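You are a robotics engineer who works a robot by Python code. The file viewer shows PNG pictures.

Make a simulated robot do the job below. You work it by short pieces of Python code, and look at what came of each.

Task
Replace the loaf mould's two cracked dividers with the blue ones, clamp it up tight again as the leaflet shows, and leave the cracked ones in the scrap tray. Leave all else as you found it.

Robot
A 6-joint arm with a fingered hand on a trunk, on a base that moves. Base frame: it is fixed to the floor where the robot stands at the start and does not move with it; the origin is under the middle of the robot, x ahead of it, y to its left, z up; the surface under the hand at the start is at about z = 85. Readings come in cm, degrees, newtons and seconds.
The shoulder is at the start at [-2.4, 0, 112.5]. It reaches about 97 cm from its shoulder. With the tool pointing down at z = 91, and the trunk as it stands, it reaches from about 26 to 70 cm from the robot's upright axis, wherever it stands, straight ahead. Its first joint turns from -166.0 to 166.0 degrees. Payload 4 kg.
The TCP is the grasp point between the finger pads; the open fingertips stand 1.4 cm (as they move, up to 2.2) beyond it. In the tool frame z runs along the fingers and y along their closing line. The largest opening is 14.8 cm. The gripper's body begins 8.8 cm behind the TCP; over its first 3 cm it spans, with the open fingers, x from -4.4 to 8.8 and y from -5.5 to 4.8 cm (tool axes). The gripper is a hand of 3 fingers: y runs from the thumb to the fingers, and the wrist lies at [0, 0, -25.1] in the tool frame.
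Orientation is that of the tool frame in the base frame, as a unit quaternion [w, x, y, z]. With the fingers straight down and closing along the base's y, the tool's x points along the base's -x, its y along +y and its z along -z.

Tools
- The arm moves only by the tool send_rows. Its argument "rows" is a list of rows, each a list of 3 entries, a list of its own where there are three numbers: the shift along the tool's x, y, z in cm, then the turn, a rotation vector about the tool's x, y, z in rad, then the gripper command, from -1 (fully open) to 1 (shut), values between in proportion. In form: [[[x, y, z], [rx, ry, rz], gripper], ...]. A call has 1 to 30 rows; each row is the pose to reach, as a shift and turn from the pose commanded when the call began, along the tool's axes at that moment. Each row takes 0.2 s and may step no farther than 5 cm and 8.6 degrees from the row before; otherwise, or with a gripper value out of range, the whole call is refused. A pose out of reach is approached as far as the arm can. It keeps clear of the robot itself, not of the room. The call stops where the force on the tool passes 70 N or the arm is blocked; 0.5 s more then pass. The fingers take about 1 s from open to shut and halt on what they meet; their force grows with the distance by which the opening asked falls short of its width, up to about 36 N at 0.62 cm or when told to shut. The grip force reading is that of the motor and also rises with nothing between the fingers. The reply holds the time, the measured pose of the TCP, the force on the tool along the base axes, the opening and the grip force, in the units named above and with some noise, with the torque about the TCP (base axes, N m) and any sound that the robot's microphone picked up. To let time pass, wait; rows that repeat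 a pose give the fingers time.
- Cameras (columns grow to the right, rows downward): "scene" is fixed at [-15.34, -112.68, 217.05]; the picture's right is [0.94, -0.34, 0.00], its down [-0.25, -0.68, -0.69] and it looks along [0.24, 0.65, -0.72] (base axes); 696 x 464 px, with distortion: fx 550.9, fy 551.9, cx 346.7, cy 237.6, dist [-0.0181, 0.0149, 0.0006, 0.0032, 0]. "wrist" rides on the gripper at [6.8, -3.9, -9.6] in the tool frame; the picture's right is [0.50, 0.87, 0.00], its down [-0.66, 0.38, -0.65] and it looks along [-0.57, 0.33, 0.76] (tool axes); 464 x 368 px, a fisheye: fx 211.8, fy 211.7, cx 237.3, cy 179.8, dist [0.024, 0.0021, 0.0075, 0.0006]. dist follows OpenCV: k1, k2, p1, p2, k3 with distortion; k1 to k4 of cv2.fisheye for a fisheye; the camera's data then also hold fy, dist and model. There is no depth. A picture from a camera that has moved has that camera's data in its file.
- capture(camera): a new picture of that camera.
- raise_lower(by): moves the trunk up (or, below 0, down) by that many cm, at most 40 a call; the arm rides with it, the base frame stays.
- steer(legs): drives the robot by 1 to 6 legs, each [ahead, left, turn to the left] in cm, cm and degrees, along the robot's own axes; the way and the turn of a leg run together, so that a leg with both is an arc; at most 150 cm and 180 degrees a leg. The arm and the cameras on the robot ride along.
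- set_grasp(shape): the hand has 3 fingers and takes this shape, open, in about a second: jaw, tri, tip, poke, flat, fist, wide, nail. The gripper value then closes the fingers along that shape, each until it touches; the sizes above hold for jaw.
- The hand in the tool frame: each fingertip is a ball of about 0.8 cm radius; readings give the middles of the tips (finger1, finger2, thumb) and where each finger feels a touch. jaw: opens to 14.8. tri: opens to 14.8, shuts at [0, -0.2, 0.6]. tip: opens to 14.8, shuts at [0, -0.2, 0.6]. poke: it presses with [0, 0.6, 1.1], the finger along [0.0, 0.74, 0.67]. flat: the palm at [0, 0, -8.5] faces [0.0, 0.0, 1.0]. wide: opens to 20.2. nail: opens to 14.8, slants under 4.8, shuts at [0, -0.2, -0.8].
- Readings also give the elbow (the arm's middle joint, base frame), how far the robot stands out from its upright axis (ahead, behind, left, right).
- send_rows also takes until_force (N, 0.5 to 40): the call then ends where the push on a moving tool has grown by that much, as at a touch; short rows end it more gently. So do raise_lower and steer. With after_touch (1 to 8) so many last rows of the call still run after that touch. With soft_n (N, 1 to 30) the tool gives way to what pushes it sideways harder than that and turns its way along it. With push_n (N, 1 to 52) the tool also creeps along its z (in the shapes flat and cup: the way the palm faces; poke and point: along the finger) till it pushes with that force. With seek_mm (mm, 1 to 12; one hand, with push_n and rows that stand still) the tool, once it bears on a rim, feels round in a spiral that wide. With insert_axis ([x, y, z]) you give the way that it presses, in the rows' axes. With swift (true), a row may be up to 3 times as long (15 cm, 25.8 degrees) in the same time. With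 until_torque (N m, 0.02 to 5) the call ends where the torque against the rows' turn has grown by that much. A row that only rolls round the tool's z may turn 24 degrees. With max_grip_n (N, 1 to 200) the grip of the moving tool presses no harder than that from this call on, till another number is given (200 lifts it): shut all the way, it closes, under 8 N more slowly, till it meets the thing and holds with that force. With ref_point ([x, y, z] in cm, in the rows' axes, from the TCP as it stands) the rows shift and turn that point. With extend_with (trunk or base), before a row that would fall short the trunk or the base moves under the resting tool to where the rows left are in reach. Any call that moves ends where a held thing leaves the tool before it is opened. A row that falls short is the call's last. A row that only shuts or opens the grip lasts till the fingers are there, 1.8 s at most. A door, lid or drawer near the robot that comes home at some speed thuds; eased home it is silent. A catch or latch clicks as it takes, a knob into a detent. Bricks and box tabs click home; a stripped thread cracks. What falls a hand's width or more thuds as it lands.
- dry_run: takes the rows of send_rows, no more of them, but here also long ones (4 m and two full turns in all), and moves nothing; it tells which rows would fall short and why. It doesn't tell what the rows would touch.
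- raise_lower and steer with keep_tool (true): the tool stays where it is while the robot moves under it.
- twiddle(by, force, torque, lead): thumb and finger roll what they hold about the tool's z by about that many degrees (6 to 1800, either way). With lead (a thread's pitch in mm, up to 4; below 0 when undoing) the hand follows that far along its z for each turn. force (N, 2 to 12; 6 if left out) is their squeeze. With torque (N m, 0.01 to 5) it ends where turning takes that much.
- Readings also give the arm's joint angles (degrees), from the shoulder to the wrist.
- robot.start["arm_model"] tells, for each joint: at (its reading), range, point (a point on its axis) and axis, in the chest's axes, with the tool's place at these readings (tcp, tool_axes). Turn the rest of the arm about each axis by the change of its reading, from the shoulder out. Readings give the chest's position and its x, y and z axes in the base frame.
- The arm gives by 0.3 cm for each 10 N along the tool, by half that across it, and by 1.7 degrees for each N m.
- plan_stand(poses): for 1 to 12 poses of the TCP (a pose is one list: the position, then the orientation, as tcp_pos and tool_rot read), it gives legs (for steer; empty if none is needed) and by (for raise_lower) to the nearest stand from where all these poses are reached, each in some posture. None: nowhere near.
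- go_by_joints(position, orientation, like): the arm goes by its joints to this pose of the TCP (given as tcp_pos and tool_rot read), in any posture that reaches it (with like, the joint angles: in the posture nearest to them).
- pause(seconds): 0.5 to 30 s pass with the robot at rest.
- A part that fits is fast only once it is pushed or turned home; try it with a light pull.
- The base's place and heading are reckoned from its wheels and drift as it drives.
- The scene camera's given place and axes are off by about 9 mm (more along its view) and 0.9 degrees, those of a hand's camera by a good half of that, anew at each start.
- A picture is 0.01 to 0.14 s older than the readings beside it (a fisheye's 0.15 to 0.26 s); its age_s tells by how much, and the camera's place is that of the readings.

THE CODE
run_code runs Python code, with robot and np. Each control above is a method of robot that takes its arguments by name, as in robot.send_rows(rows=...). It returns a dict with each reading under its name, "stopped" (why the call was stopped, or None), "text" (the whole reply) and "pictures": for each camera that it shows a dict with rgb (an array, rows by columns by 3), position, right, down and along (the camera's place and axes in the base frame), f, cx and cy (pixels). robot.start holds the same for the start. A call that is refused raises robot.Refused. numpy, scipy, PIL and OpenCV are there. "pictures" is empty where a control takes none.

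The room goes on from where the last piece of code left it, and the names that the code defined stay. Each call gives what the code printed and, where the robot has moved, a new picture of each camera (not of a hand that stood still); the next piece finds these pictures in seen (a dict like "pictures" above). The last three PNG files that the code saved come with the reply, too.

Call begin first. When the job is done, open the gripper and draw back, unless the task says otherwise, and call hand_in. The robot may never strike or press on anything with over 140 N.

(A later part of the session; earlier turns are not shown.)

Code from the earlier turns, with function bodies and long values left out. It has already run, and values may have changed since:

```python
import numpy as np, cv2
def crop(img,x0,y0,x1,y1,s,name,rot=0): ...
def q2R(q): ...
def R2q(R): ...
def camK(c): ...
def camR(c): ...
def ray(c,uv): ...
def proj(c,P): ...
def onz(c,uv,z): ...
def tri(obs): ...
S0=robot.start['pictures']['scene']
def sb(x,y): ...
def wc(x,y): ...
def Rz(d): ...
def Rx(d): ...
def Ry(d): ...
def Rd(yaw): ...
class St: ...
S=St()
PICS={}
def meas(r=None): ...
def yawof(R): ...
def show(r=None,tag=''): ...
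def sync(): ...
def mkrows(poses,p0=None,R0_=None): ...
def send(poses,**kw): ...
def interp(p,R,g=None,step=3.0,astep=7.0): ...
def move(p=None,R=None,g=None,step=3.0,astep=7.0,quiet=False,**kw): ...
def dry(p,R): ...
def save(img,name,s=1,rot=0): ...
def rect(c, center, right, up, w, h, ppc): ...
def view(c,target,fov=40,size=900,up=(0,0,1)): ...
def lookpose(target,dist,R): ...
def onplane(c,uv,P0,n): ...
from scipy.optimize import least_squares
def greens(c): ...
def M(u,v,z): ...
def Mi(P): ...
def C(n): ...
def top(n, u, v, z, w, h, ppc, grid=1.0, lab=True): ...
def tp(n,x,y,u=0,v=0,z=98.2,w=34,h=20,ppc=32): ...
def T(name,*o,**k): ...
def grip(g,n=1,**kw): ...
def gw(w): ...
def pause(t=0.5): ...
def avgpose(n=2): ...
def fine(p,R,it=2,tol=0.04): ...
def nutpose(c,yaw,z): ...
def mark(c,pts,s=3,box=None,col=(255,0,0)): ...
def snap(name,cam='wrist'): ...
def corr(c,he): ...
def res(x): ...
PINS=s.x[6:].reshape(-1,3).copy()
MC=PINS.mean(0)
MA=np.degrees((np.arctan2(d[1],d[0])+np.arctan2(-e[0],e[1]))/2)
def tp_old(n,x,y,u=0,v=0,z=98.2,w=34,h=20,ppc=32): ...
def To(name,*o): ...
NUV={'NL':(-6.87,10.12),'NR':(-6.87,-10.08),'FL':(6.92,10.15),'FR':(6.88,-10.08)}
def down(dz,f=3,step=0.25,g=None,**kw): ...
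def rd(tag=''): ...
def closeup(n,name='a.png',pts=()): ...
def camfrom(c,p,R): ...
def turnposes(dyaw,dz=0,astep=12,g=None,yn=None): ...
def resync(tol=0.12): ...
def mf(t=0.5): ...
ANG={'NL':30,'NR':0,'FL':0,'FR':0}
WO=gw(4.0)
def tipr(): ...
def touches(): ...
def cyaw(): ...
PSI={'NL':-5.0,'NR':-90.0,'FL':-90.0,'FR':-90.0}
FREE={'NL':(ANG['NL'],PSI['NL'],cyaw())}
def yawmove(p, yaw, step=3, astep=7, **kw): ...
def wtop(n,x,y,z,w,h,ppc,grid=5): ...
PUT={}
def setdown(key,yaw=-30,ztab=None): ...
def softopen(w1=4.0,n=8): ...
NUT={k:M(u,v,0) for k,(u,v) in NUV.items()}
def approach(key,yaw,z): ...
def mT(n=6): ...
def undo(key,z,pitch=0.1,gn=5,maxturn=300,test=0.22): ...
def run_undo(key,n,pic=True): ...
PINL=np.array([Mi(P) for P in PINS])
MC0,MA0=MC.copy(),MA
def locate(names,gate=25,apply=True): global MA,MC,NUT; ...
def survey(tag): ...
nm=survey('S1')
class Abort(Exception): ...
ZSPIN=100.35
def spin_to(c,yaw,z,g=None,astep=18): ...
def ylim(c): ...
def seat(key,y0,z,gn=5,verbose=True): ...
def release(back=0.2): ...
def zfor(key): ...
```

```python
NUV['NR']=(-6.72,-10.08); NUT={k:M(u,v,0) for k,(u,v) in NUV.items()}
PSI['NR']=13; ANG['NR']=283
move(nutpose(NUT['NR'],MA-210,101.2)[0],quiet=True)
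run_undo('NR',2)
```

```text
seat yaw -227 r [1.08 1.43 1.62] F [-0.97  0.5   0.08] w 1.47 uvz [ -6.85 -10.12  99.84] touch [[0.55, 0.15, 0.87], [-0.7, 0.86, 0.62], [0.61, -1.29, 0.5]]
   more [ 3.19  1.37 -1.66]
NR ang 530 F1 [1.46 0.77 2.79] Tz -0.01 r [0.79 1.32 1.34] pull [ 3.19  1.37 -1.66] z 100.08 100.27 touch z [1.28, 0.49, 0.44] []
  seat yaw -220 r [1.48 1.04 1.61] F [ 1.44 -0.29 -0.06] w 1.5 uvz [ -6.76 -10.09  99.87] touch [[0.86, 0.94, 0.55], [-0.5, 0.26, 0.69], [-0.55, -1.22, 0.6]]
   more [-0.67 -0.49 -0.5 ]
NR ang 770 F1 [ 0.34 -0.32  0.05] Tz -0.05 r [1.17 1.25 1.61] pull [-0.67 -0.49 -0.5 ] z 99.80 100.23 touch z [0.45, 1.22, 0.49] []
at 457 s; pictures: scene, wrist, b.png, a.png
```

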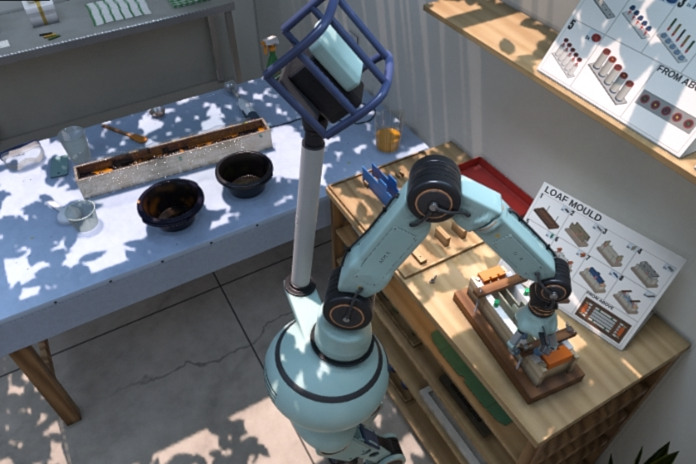

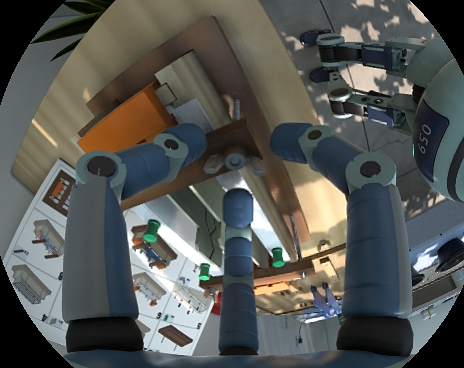

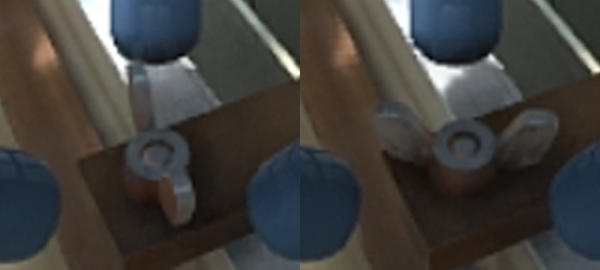

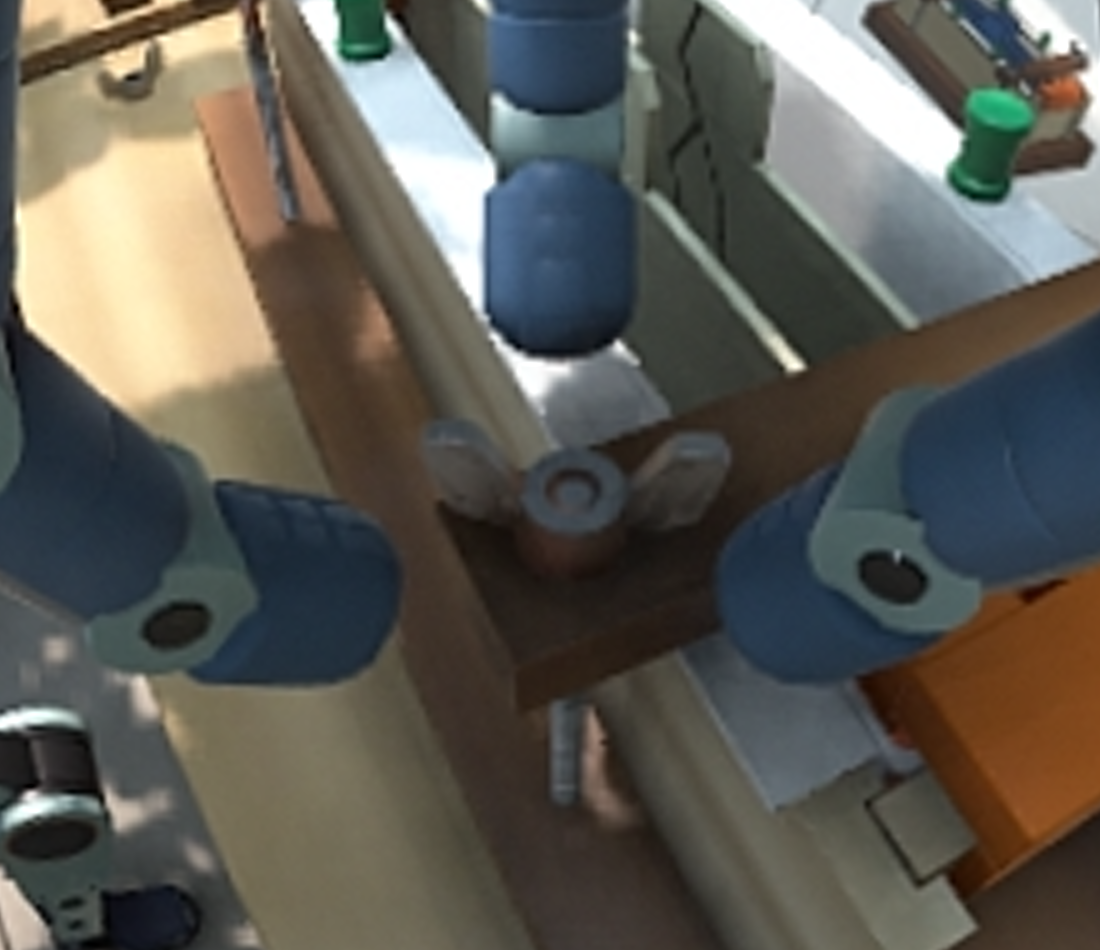

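```python
def zfor(key): return max(99.66,99.4+ANG[key]/3600)
run_undo('NR',5)
```

```text
seat yaw -220 r [1.45 1.62 1.16] F [ 0.93 -3.46  0.07] w 1.26 uvz [ -6.69 -10.16  99.54] touch [[1.23, 0.25, 1.61], [-1.36, 0.37, 0.55], [-0.14, -0.56, 0.59]]
NR ang 1010 F1 [-2.05 -0.92 -0.51] Tz 0.03 r [1.12 1.46 1.35] pull [-1.55 -1.98 -2.2 ] z 99.67 99.89 touch z [0.46, None, 0.73] []
  seat yaw -220 r [1.43 1.98 1.39] F [-0.7   0.15 -0.04] w 1.44 uvz [ -6.84 -10.11  99.65] touch [[1.34, 0.3, 1.49], [-1.18, 0.92, 0.54], [0.09, -0.88, 0.6]]
  seat yaw -242 r [1.03 1.45 2.28] F [ 0.55 -0.59  0.32] w 2.14 uvz [ -6.69 -10.21  99.67] touch [[0.42, 0.18, 0.67], [-0.57, 0.97, 0.39], [0.2, -1.73, 0.44]]
  seat yaw -219 r [1.68 2.03 1.92] F [-0.83  1.18  0.12] w 2.0 uvz [ -6.84 -10.14  99.7 ] touch [[1.53, 0.41, 1.4], [-1.03, 0.95, 0.55], [0.4, -1.93, 1.5]]
Traceback (most recent call last):
  File "code43", line 3, in <module>
    run_undo('NR',5)
    ~~~~~~~~^^^^^^^^
  File "code38", line 21, in run_undo
    f=undo(key,zfor(key))
  File "code38", line 7, in undo
    y0=seat(key,y0,z,gn)
  File "code41", line 36, in seat
    raise Abort
Abort
at 501 s; pictures: scene, wrist
```

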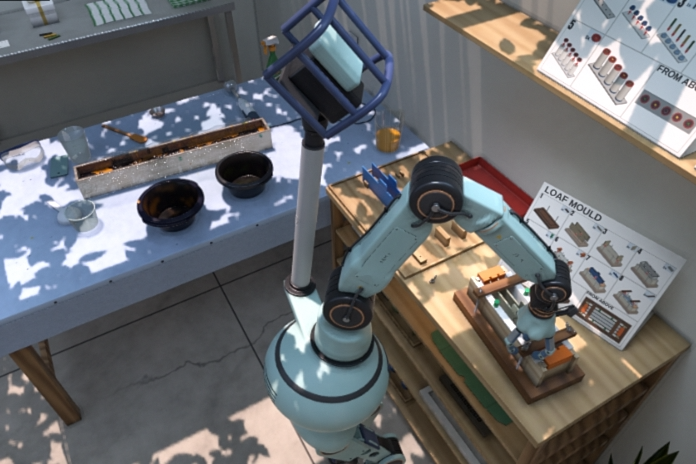

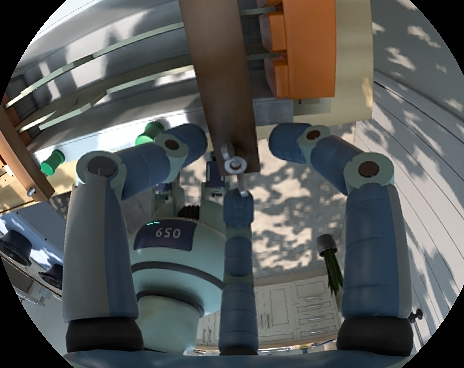

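```python
snap('W1')
def Mold(u,v,z): return MC0+Rz(MA0)@np.array([u,v,z],float)
ims=[]
for n,(u,v),sg in (('V_FR_30',(6.87,-10.06),-1),('V_FL_210',(6.9,10.07),1)):
    im=rect(C(n),Mold(u+sg*0.0,v,98.75),Rz(MA0)@[0,-1,0],[0,0,1],5,4,120).copy()
    for a in np.arange(-2,2.1,0.5):
        for b in np.arange(-1.5,1.6,0.5): cv2.circle(im,(int(300+a*120),int(240-b*120)),2,(255,0,0),-1)
    ims.append(im)
save(np.hstack(ims),'a.png')
```

```text
at 501 s; pictures: scene, wrist, a.png
```

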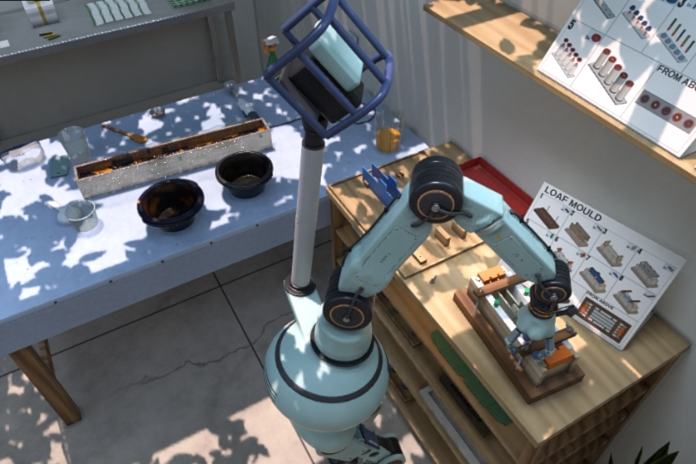

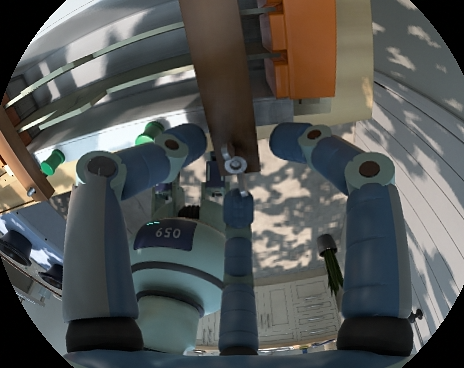

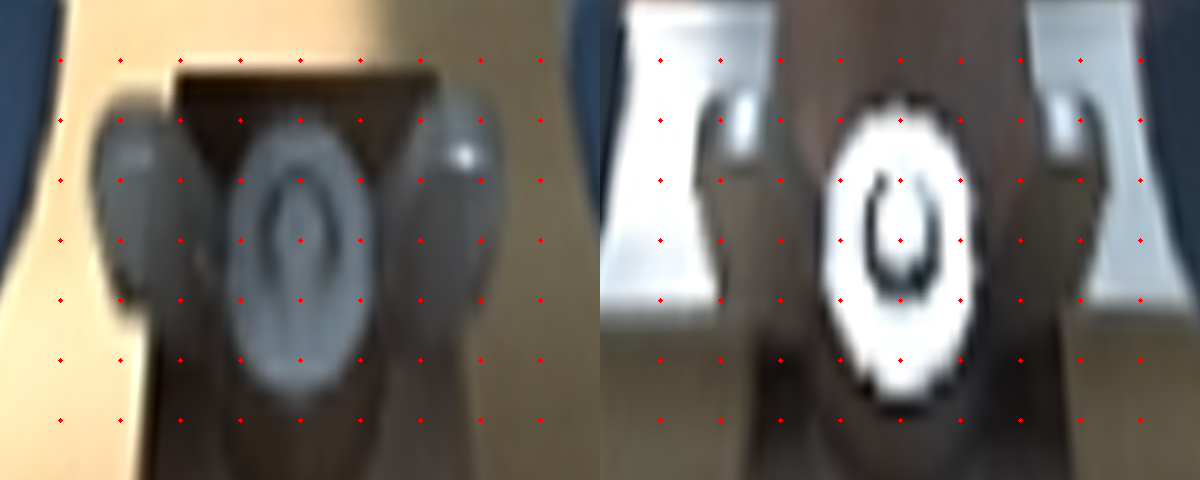

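```python
WPOLY=np.array([(0.66,-0.65),(1.2,-0.5),(1.5,-0.05),(1.68,0.5),(1.62,0.8),(1.42,0.93),(1.18,0.85),(0.9,0.45),(0.68,0.0)])
def grads(c):
    if '_g' not in c:
        im=np.sqrt(c['rgb'].astype(np.float32)+8)
        im=cv2.GaussianBlur(im,(0,0),0.6)
        c['_g']=(cv2.Sobel(im,cv2.CV_32F,1,0,ksize=1),cv2.Sobel(im,cv2.CV_32F,0,1,ksize=1))
    return c['_g']
def edgescore(c,pts,nrm,shifts=np.zeros((1,2)),cap=1.6):
    gx,gy=grads(c); P=(pts[None]+shifts[:,None]).astype(np.float32)
    a=cv2.remap(gx,P[...,0],P[...,1],cv2.INTER_LINEAR); b=cv2.remap(gy,P[...,0],P[...,1],cv2.INTER_LINEAR)
    gn=np.linalg.norm(a*nrm[None,:,0,None]+b*nrm[None,:,1,None],axis=2); gt=np.linalg.norm(a*nrm[None,:,1,None]-b*nrm[None,:,0,None],axis=2)
    v=np.maximum(gn-gt,0); return (cap*np.tanh(v/cap)).mean(1)
def contour(uv,step=1.0):
    h=cv2.convexHull(uv.astype(np.float32))[:,0]; h=np.r_[h,h[:1]]; d=np.diff(h,axis=0); L=np.hypot(*d.T); s=np.r_[0,np.cumsum(L)]
    t=np.arange(0,s[-1],step); P=np.c_[np.interp(t,s,h[:,0]),np.interp(t,s,h[:,1])]
    T=np.roll(P,-1,0)-np.roll(P,1,0); T/=np.linalg.norm(T,axis=1)[:,None]+1e-9
    return P,np.c_[T[:,1],-T[:,0]]
def circ(P,r,n=24,R=np.eye(3)):
    a=np.linspace(0,2*np.pi,n,endpoint=False); return np.array(P)+(np.c_[np.cos(a),np.sin(a),0*a]*r)@R.T
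def wingpts(c,P,th):
    e=np.array([np.cos(np.radians(th)),np.sin(np.radians(th)),0]); n=np.array([-e[1],e[0],0]); out=[];nn=[]
    hub=cv2.convexHull(proj(c,np.r_[circ(P,0.72),circ(P-[0,0,0.85],0.72)]).astype(np.float32))
    for sg in (1,-1):
        Q=np.array([P+sg*e*r+np.array([0,0,z])+n*t for r,z in WPOLY for t in (-0.14,0.14)])
        p,m=contour(proj(c,Q)); k=np.array([cv2.pointPolygonTest(hub,(float(a),float(b)),False)<0 for a,b in p]) if (e*sg)@(c['position']-P)<0 else np.ones(len(p),bool)
        out.append(p[k]); nn.append(m[k])
    return np.concatenate(out),np.concatenate(nn)
def findnut(n,P,rng=7,draw=True):
    # P: guess of the hub's top centre; returns its ray-corrected place on the same level, wing angle (base), scores
    c=C(n); P=np.array(P,float)
    p1,n1=contour(proj(c,circ(P,0.62))); p2,n2=contour(proj(c,circ(P,0.31)))
    g=np.arange(-rng,rng+.1,0.5); sh=np.array([(a,b) for a in g for b in g])
    sc=edgescore(c,p1,n1,sh)+0.5*edgescore(c,p2,n2,sh); s0=sh[np.argmax(sc)]
    g=np.arange(-0.5,0.51,0.1); sh=s0+np.array([(a,b) for a in g for b in g]); sc=edgescore(c,p1,n1,sh,4)+0.5*edgescore(c,p2,n2,sh,4); s0=sh[np.argmax(sc)]
    uv=proj(c,P)+s0; P2=onz(c,uv,P[2])
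    ths=np.arange(0,180,3.); sh=np.array([(a,b) for a in (-0.7,0,0.7) for b in (-0.7,0,0.7)])
    w=np.array([edgescore(c,*wingpts(c,P2,t),sh).max() for t in ths]); i=int(np.argmax(w)); th=ths[i]
    far=np.abs((ths-th+90)%180-90)>18; conf=w[i]/w[far].max()
    im=None
    if draw:
        s=4; x0,y0=int(uv[0])-36,int(uv[1])-36
        im=cv2.resize(cv2.getRectSubPix(c['rgb'],(73,73),(x0+36,y0+36)),None,fx=s,fy=s,interpolation=cv2.INTER_CUBIC)
        for q in np.r_[wingpts(c,P2,th)[0][::3],(p1+s0)[::3]]: cv2.circle(im,(int((q[0]-x0+.5)*s),int((q[1]-y0+.5)*s)),1,(255,0,0),-1)
        im=np.ascontiguousarray(im[::-1,::-1])
    return dict(P=P2,uv=uv,th=th,conf=conf,im=im,c=c)
ims=[]
for n,P in [('W1',M(*NUV['NR'],99.0)),('N4',Mold(-6.82,10.02,98.75)),('U0',Mold(-6.82,10.02,98.75)),('U1',Mold(-6.82,10.02,98.8)),('U2',Mold(-6.82,10.02,98.9)),('U3',Mold(-6.82,10.02,98.95)),('P_NL',[45.5,-17.5,85.9]),('P2_NL',[45.5,-17.5,85.9])]:
    f=findnut(n,P); print(n,f['P'],f['th'],round(f['conf'],2)); ims.append(f['im'])
save(np.vstack([np.hstack(ims[:4]),np.hstack(ims[4:])]),'a.png')
```

```text
W1 [ 51.83 -54.19  99.  ] 15.0 1.53
N4 [ 50.66 -32.37  98.75] 120.0 2.07
U0 [ 50.68 -32.47  98.75] 15.0 1.82
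U1 [ 50.72 -32.43  98.8 ] 3.0 1.82
U2 [ 50.91 -32.43  98.9 ] 123.0 2.04
U3 [ 50.82 -32.28  98.95] 51.0 1.97
P_NL [ 45.48 -17.6   85.9 ] 27.0 1.69
P2_NL [ 45.51 -17.56  85.9 ] 30.0 1.21
at 501 s; pictures: a.png
```

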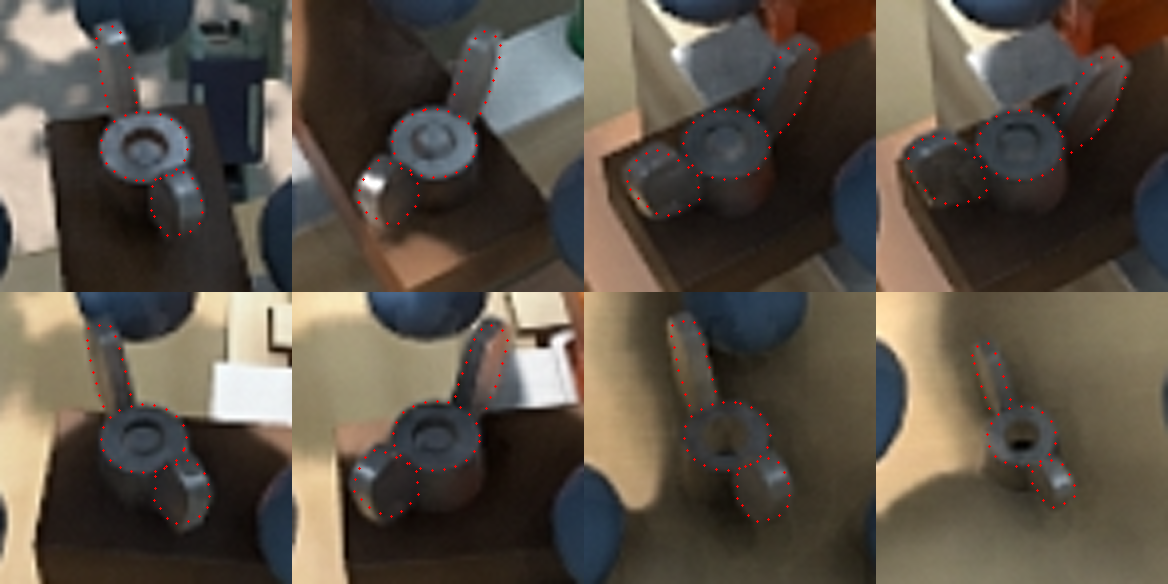

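```python
def tsnap(name):
    # picture whose camera is tied to the same pose reading that the arm is then steered from
    c=snap(name); sync(); PICS[name]=camfrom(c,S.p,S.R); return PICS[name]
HUB0=98.72
IMS=[]
def see(key):
    tsnap('cur'); zh=HUB0+min(max(ANG[key],0),1700)/3600
    f=findnut('cur',NUT[key]+[0,0,zh]); th=f['th']-MA
    exp=90+ANG[key]; ANG[key]+=(th-exp+90)%180-90; PSI[key]=90+ANG[key]
    im=f['im']; cv2.putText(im,'%s %.0f'%(key,ANG[key]),(4,16),0,0.55,(255,255,0),1); IMS.append(cv2.resize(im,None,fx=0.6,fy=0.6,interpolation=cv2.INTER_AREA))
    off=Mi(f['P'])[:2]-NUV[key]
    if np.linalg.norm(off)>0.45 or f['conf']<1.08: print('see?',off,f['conf']); raise Abort
    return f,off
def sheet(name='b.png',per=7):
    if not IMS: return
    L=IMS+[IMS[0]*0]*((-len(IMS))%per if len(IMS)>per else 0)
    save(np.vstack([np.hstack(L[i:i+per]) for i in range(0,len(L),per)]),name); IMS.clear()
def hover(key,yaw,z):
    c=NUT[key]; resync(0.15)
    p,R=nutpose(c,MA+cyaw(),max(z,ZSPIN)); move(p,R,WO,quiet=True)
    if abs(yaw-cyaw())>0.5:
        r=send(turnposes(yaw-cyaw(),0,18),until_torque=0.13)
        if r['stopped']: rd('spin stop'); raise Abort
def seat(key,side,z,gn=5,mod=60,bias=0):
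    # side -1: start at the low end of the wrist's range (undoing); +1: at the high end
    lo,hi=ylim(NUT[key])
    def pick():
        a=90+ANG[key]+bias
        return a+mod*np.ceil((lo-a)/mod) if side<0 else a+mod*np.floor((hi-a)/mod)
    y0=pick(); hover(key,y0,z+0.45)
    f,off=see(key)
    a=90+ANG[key]+bias; y1=a+mod*round((y0-a)/mod)
    if y1<lo-8: y1+=mod
    if y1>hi+8: y1-=mod
    c=f['P']*0.75+NUT[key]*0.25
    p,R=nutpose(c,MA+y1,S.p[2]); move(p,R,quiet=True)
    p[2]=z; r=move(p,R,step=0.3,quiet=True,until_force=5)
    if r['stopped']: rd('settle stop'); raise Abort
    grip(1.0,max_grip_n=gn); F0=mf(1.0); r=tipr(); t=touches()
    print('  seat %s ang %.0f yaw %.0f'%(key,ANG[key],y1),'off',off,'r',r,'F',F0,'z',meas()[0][2],'tz',[None if a is None else a[2] for a in t])
    if np.hypot(*F0[:2])>5.5 or r.max()>2.55 or r.min()<0.7:
        grip(WO); raise Abort
    return y1
def sounds(r): return [l for l in r['text'].split('\n') if any(k in l for k in('sound','hear','click','crack','thud'))]
def undo(key,z,pitch=0.1,gn=5,maxturn=300,test=0.22):
    lo,hi=ylim(NUT[key])
    y0=seat(key,-1,z,gn); d=min(hi-y0,maxturn)
    r=send(turnposes(d,pitch*d/360,15),until_torque=0.25); F1=mf(); T1=S.r['torque']; z1=meas()[0][2]; r1=tipr()
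    if r['stopped']: rd('STOP'); raise Abort
    ANG[key]+=d-15; S.lift=0; F2=np.array([0,0,-9.])
    if ANG[key]>1000:
        move(S.p+[0,0,test],quiet=True); F2=mf(1.0); S.lift=test
        if F2[2]>-1.5:
            move(S.p+[0,0,0.15],quiet=True); F3=mf(1.0); S.lift+=0.15; print('   pull',F2,'more',F3); F2=F3
    print(key,'ang %.0f'%ANG[key],'F1',F1,'Tz',T1[2],'r',r1,'pull',F2,'z %.2f %.2f'%(z1,meas()[0][2]),sounds(r))
    return F2[2]
def zfor(key): return max(99.78,99.5+ANG[key]/3600)
def run_undo(key,n):
    f=None
    try:
        for i in range(n):
            f=undo(key,zfor(key))
            if f>-1.0: break
            if S.lift: move(S.p-[0,0,S.lift*0.6],quiet=True)
            grip(WO)
    finally:
        sheet()
    if f>-1.0: closeup('tmp','a.png')
    return f
ANG['NR']=1002
run_undo('NR',4)
```

```text
seat NR ang 1002 yaw -228 off [ 0.09 -0.11] r [1.11 1.58 1.79] F [-0.01  1.08  0.12] z 99.83 tz [0.68, 0.55, 0.68]
STOP t=511.4 uvz [ -6.7  -10.04 100.05] yaw 13.1 F [0.41, 0.65, 0.34] T [-0.03, -0.02, 0.03] w 1.61 ff 4.0 tips [[1.01, 0.61, 0.64], [-1.45, 0.62, 0.55], [0.05, -1.44, 0.43]] touch [[0.52, 0.32, 0.67], [-0.82, 0.91, 0.55], [0.53, -1.12, 0.52]] stop None []
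Traceback (most recent call last):
  File "code46", line 72, in <module>
    run_undo('NR',4)
    ~~~~~~~~^^^^^^^^
  File "code46", line 63, in run_undo
    f=undo(key,zfor(key))
  File "code46", line 50, in undo
    if r['stopped']: rd('STOP'); raise Abort
                                 ^^^^^^^^^^^
Abort
at 511 s; pictures: scene, wrist, b.png
```

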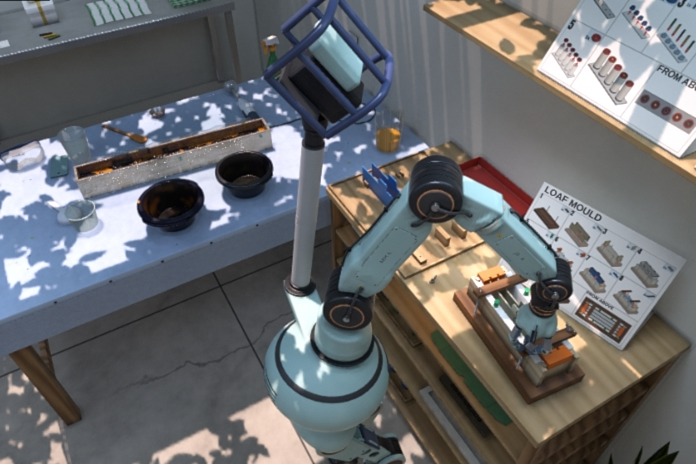

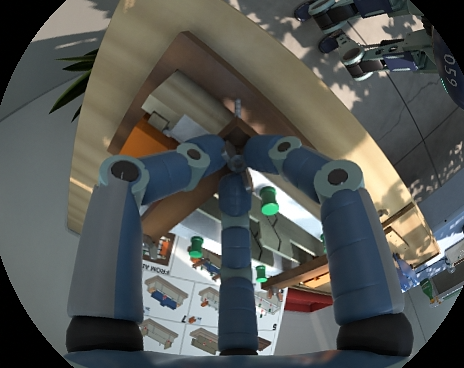

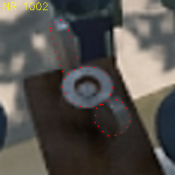

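```python
_send=send
def send(poses,**kw):
    r=_send(poses,**kw)
    S.last=r
    if r['stopped'] and not kw.get('until_force'): print('   [stop]',r['stopped'],r['torque'],r['contact_force'])
    if sounds(r): print('   [sound]',sounds(r))
    return r
ANG['NR']+=241-15
move(S.p+[0,0,0.22],quiet=True); print(mf(1.0),meas()[0])
closeup('tmp','a.png')
```

```text
[ 0.08  0.41 -1.18] [ 51.74 -54.17 100.16]
at 513 s; pictures: scene, wrist, a.png
```

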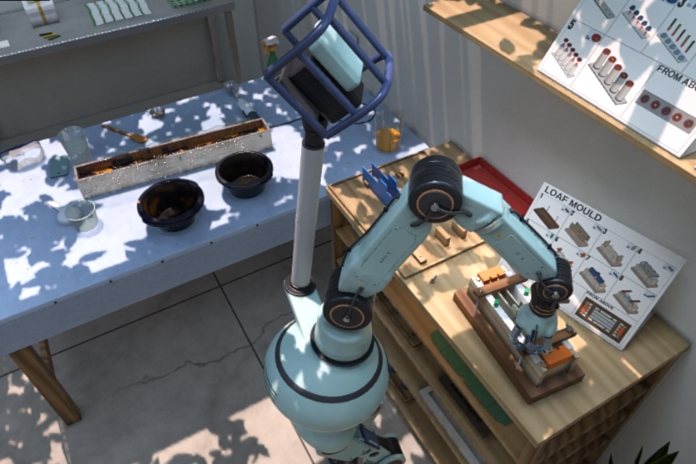

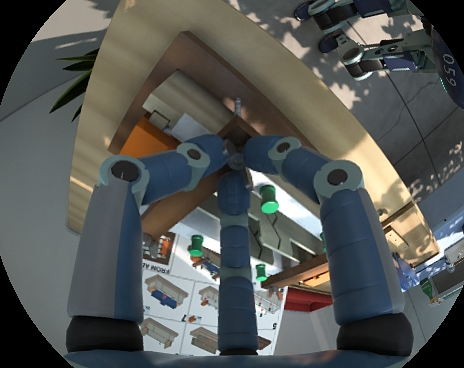

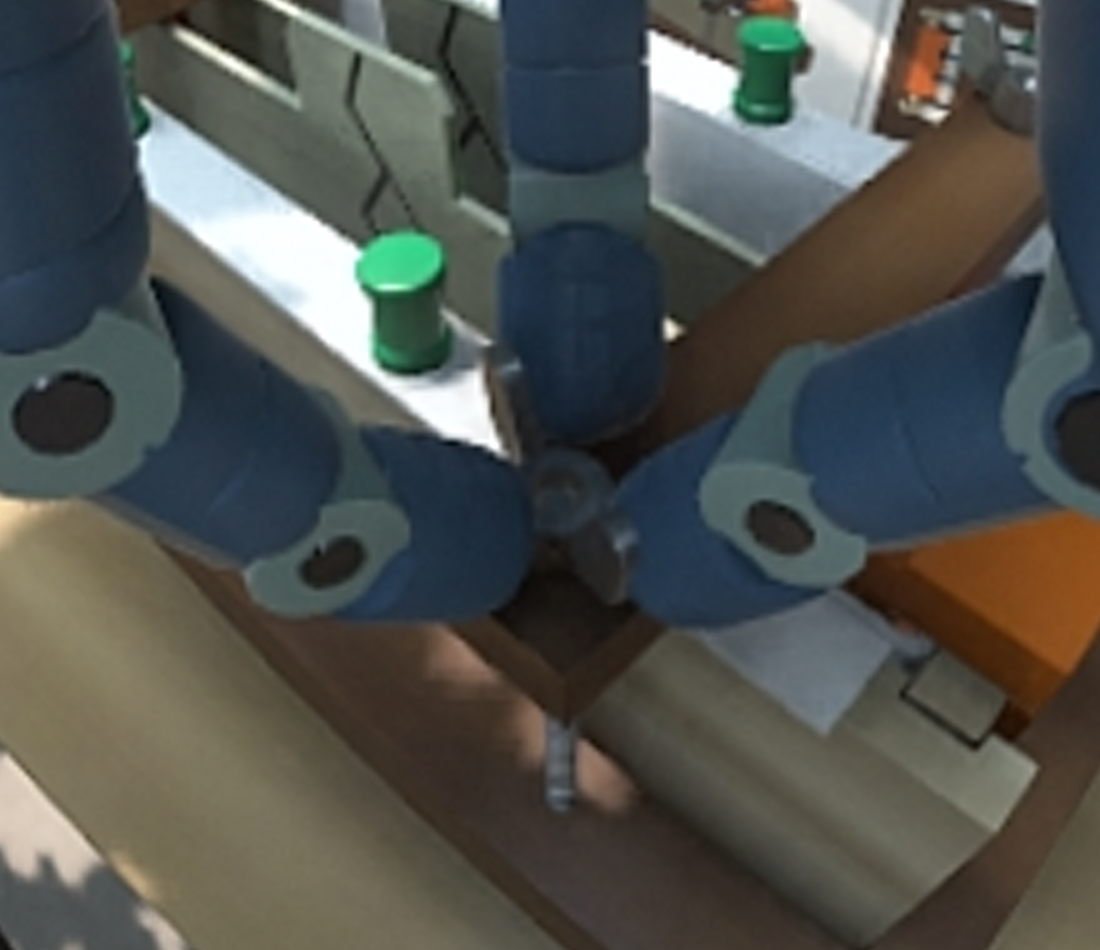

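```python
move(S.p-[0,0,0.15],quiet=True); grip(WO)
run_undo('NR',4)
```

```text
seat NR ang 1242 yaw -228 off [-0.05 -0.17] r [1.18 1.28 1.18] F [3.75 1.84 0.14] z 99.87 tz [0.5, 0.7, 0.72]
   pull [ 1.25 -2.19  0.17] more [ 2.11 -1.52 -0.62]
NR ang 1490 F1 [ 0.42 -2.91 -0.1 ] Tz -0.01 r [1.24 1.29 1.1 ] pull [ 2.11 -1.52 -0.62] z 99.96 100.45 []
at 532 s; pictures: scene, wrist, b.png, a.png
```

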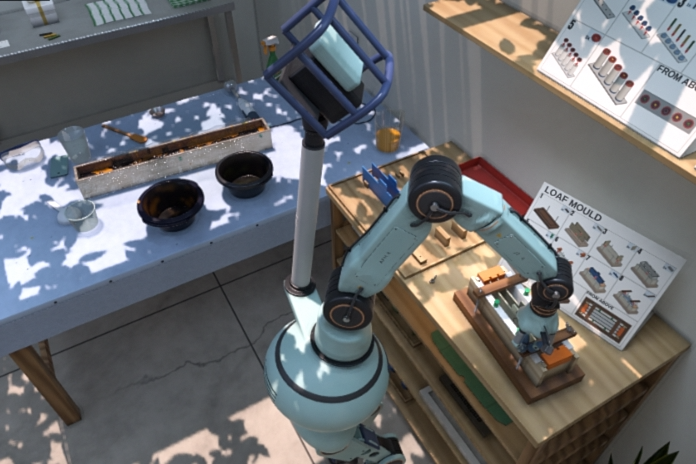

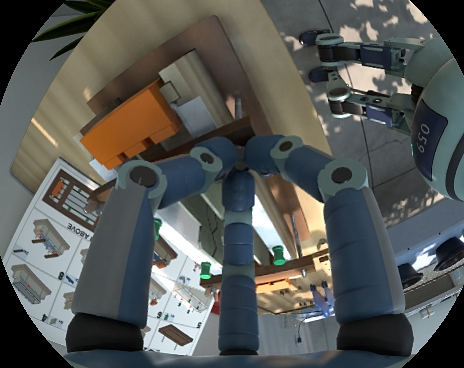

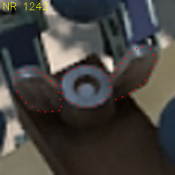

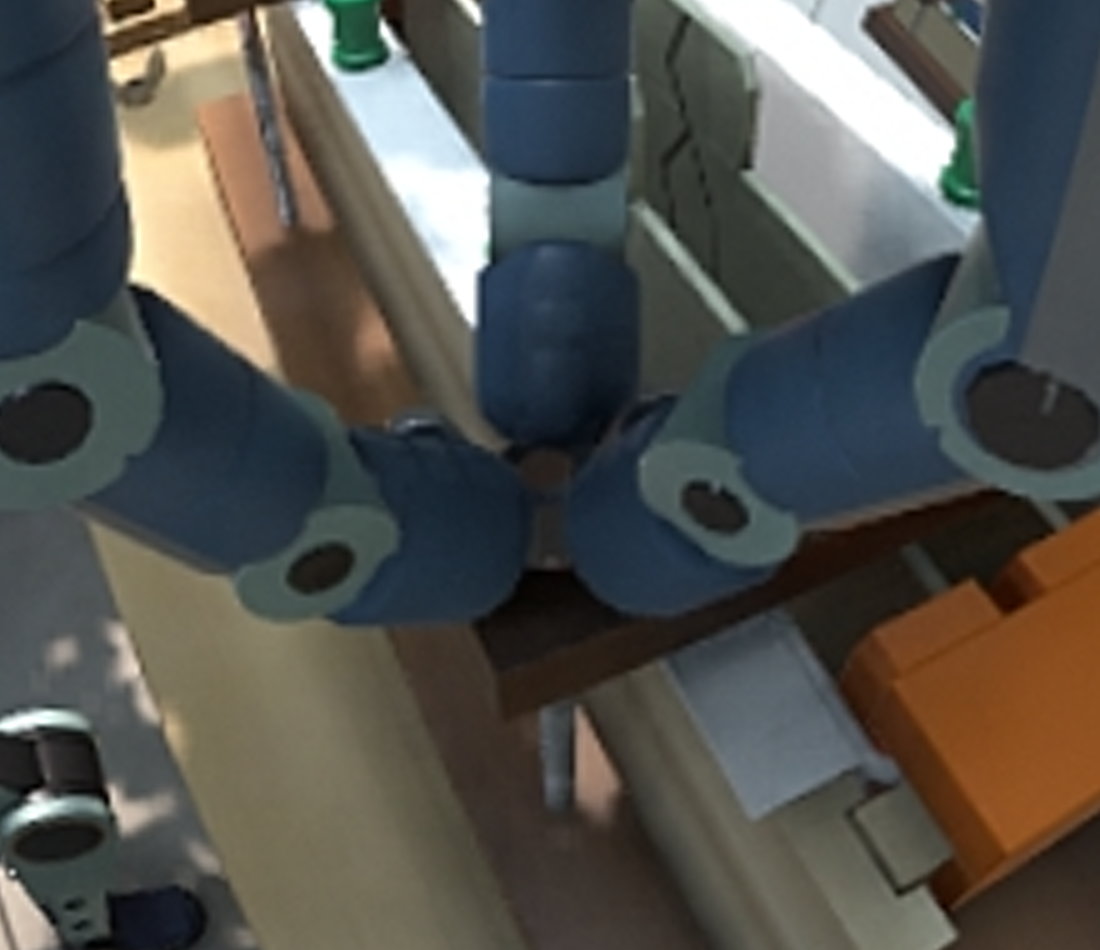

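```python
def liftoff(key):
    FREE[key]=(ANG[key],cyaw())
    for i in range(3):
        move(S.p+[0,0,0.2],quiet=True); F=mf(); print(F,S.r['grip_width'],tipr())
        if F[2]<-2.5: raise Abort
    move(S.p+[0,0,4],step=0.7,quiet=True); pause(); print(S.r['grip_width'],touches())
    closeup('H_'+key,'a.png')
liftoff('NR')
```

```text
[ 2.8   0.53 -0.19] 0.57 [1.2  0.96 0.86]
[ 2.55 -0.12 -0.91] 0.52 [1.11 0.96 0.86]
[-0.11  0.45 -0.04] 0.71 [1.08 0.97 0.85]
0.62 [[0.35, 0.44, 0.82], [-0.7, 0.39, 1.29], [-0.26, -0.4, 0.78]]
at 538 s; pictures: scene, wrist, a.png
```

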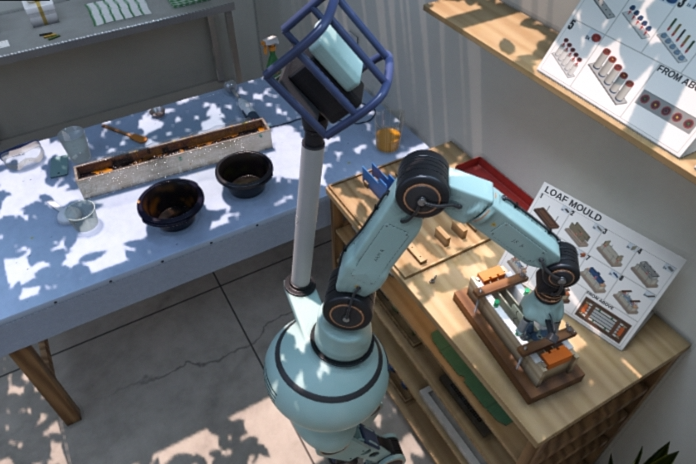

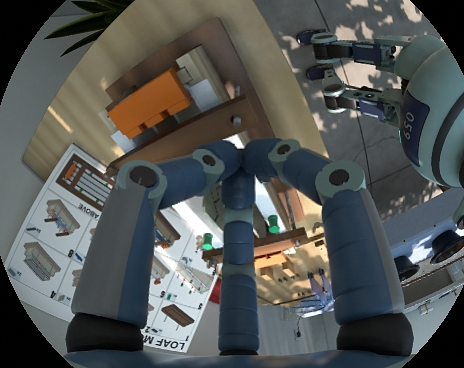

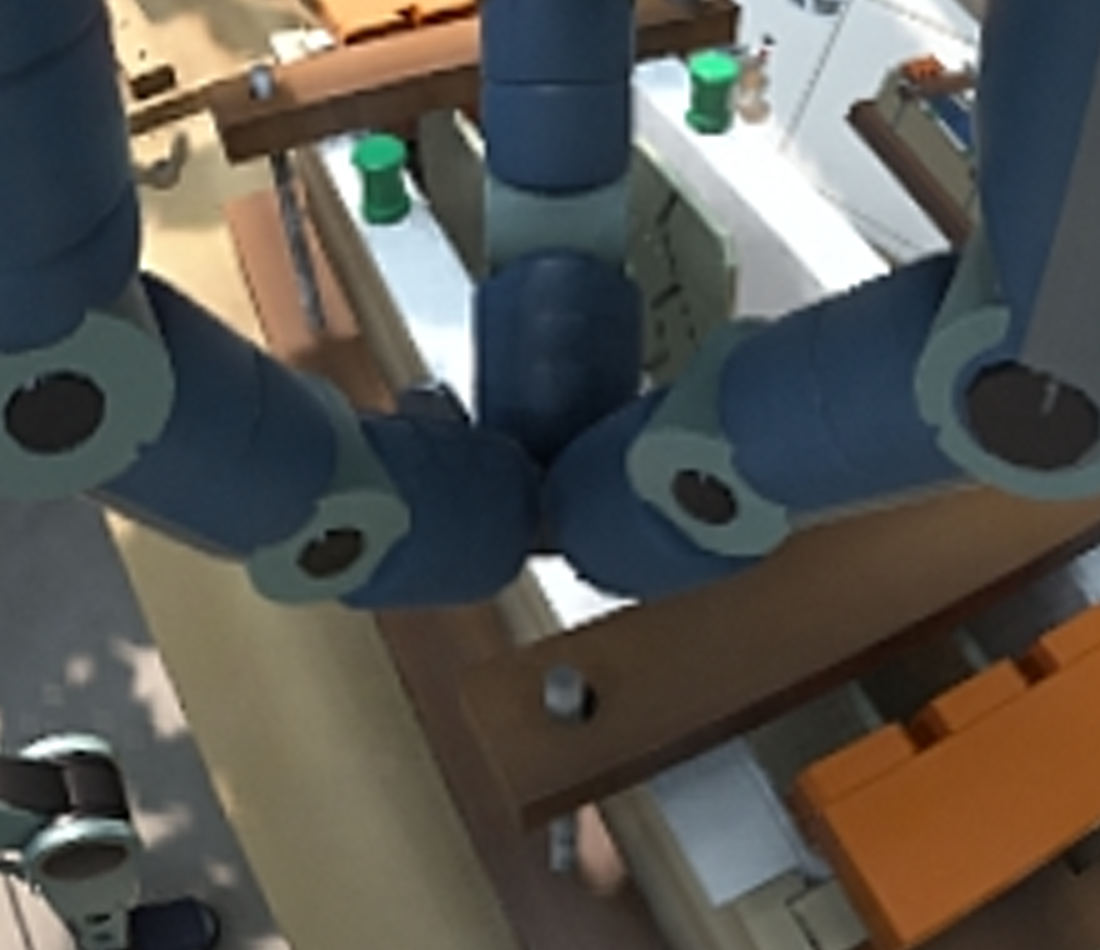

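```python
grip(1.0,max_grip_n=4)
for i in range(3): pause(0.7); print(S.r['grip_width'],S.r['finger_force'],tipr(),touches())
if all(t is not None for t in touches()):
    yawmove([51.5,-17.5,104],-30,step=2.0,astep=5); print(S.r['grip_width'],touches())
    move([51.5,-16.8,89.5],step=1.5,quiet=True); print(S.r['grip_width'],touches())
closeup('tmp','a.png')
```

```text
0.67 3.1 [1.1  1.1  0.66] [[0.34, 0.54, 0.8], [-0.67, 0.52, 1.3], [-0.19, -0.33, 0.77]]
0.66 2.8 [1.1  1.1  0.66] [[0.29, 0.48, 0.77], [-0.68, 0.48, 1.3], [-0.18, -0.32, 0.82]]
0.66 3.6 [1.1  1.1  0.66] [[0.28, 0.58, 0.75], [-0.68, 0.48, 1.3], [-0.23, -0.26, 0.79]]
0.52 [[0.29, 0.52, 0.72], [-0.74, 0.41, 1.4], [-0.19, -0.29, 0.77]]
0.59 [[0.33, 0.43, 0.78], [-0.74, 0.49, 1.32], [-0.22, -0.34, 0.79]]
at 548 s; pictures: scene, wrist, a.png
```

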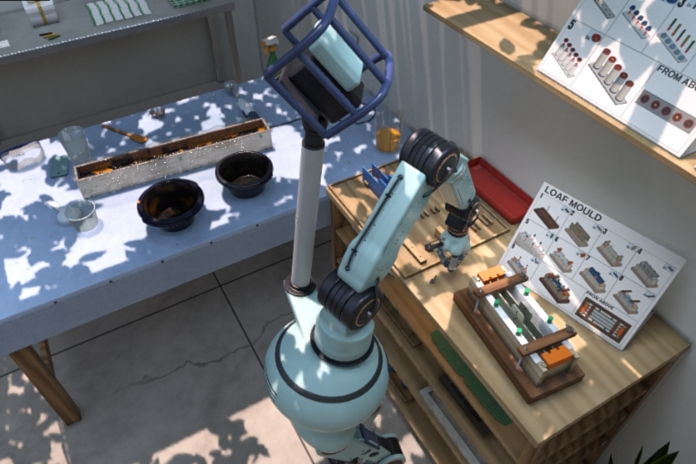

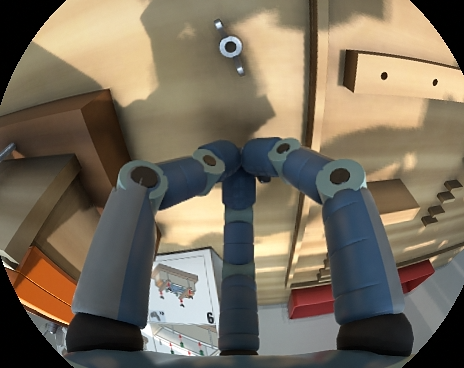

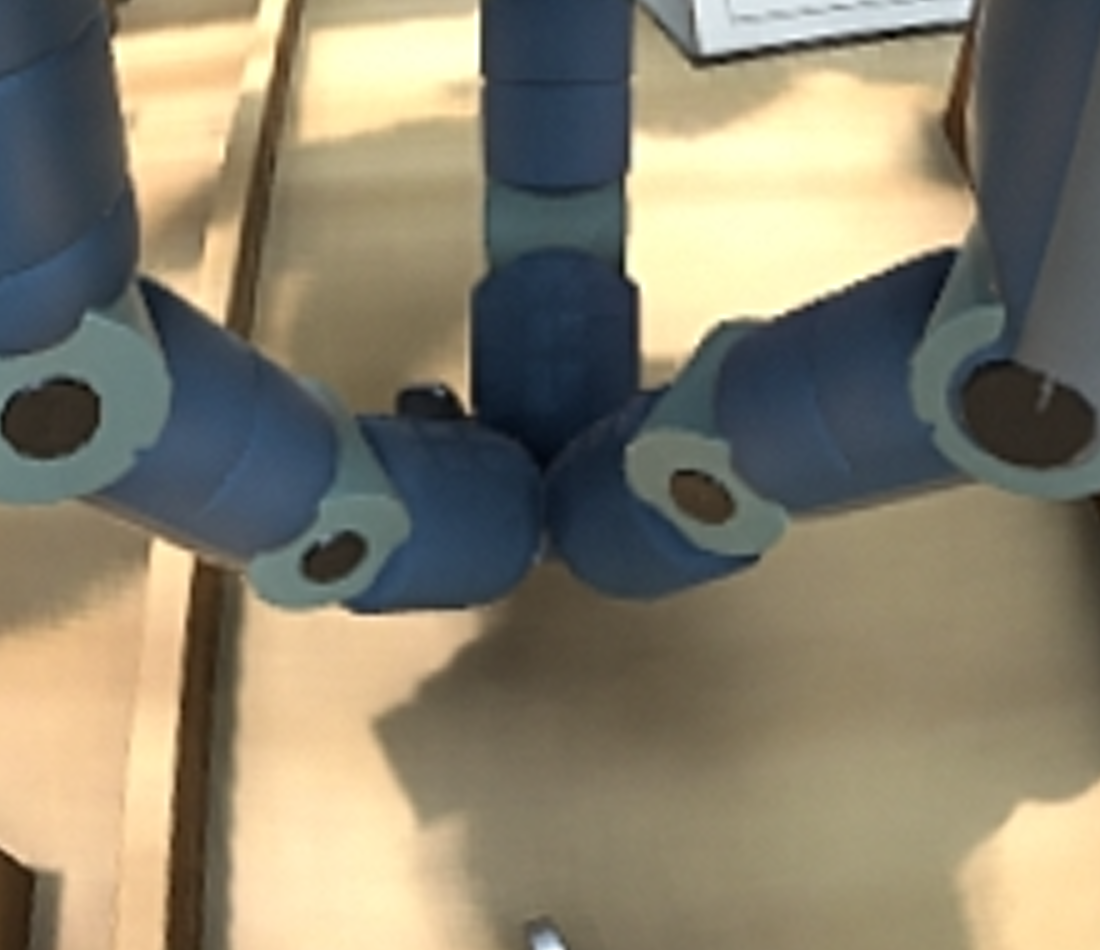

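```python
move([51.5,-16.8,87.8],step=0.8,quiet=True)
r=down(1.6,2.0,0.08); F=mf(); rd('touch'); closeup('tmp','b.png')
PUT['NR']=(meas()[0].copy(),-30)
r=send([(S.p,S.R,gw(w)) for w in (0.9,1.2,1.5,1.8,2.1,2.5,3,3.5,4)]); rd(); closeup('P_NR','a.png')
```

```text
touch t=552.8 uvz [-4.44 27.41 87.19] yaw -29.9 F [-0.09, 0.15, 0.34] T [0.02, -0.01, 0.0] w 0.66 ff 3.3 tips [[0.91, 0.6, 0.35], [-0.75, 0.49, 0.47], [-0.01, -0.66, 0.55]] touch [[0.35, 0.44, 0.82], [-0.68, 0.46, 1.32], [-0.14, -0.14, 0.76]] stop None []
 t=556.6 uvz [-4.43 27.42 87.18] yaw -29.9 F [-0.1, -0.02, 0.17] T [-0.02, -0.02, 0.02] w 3.94 ff 0.1 tips [[2.4, 1.41, 0.6], [-2.36, 1.42, 0.54], [-0.01, -2.81, 0.59]] touch None stop None []
at 557 s; pictures: scene, wrist, b.png, a.png
```

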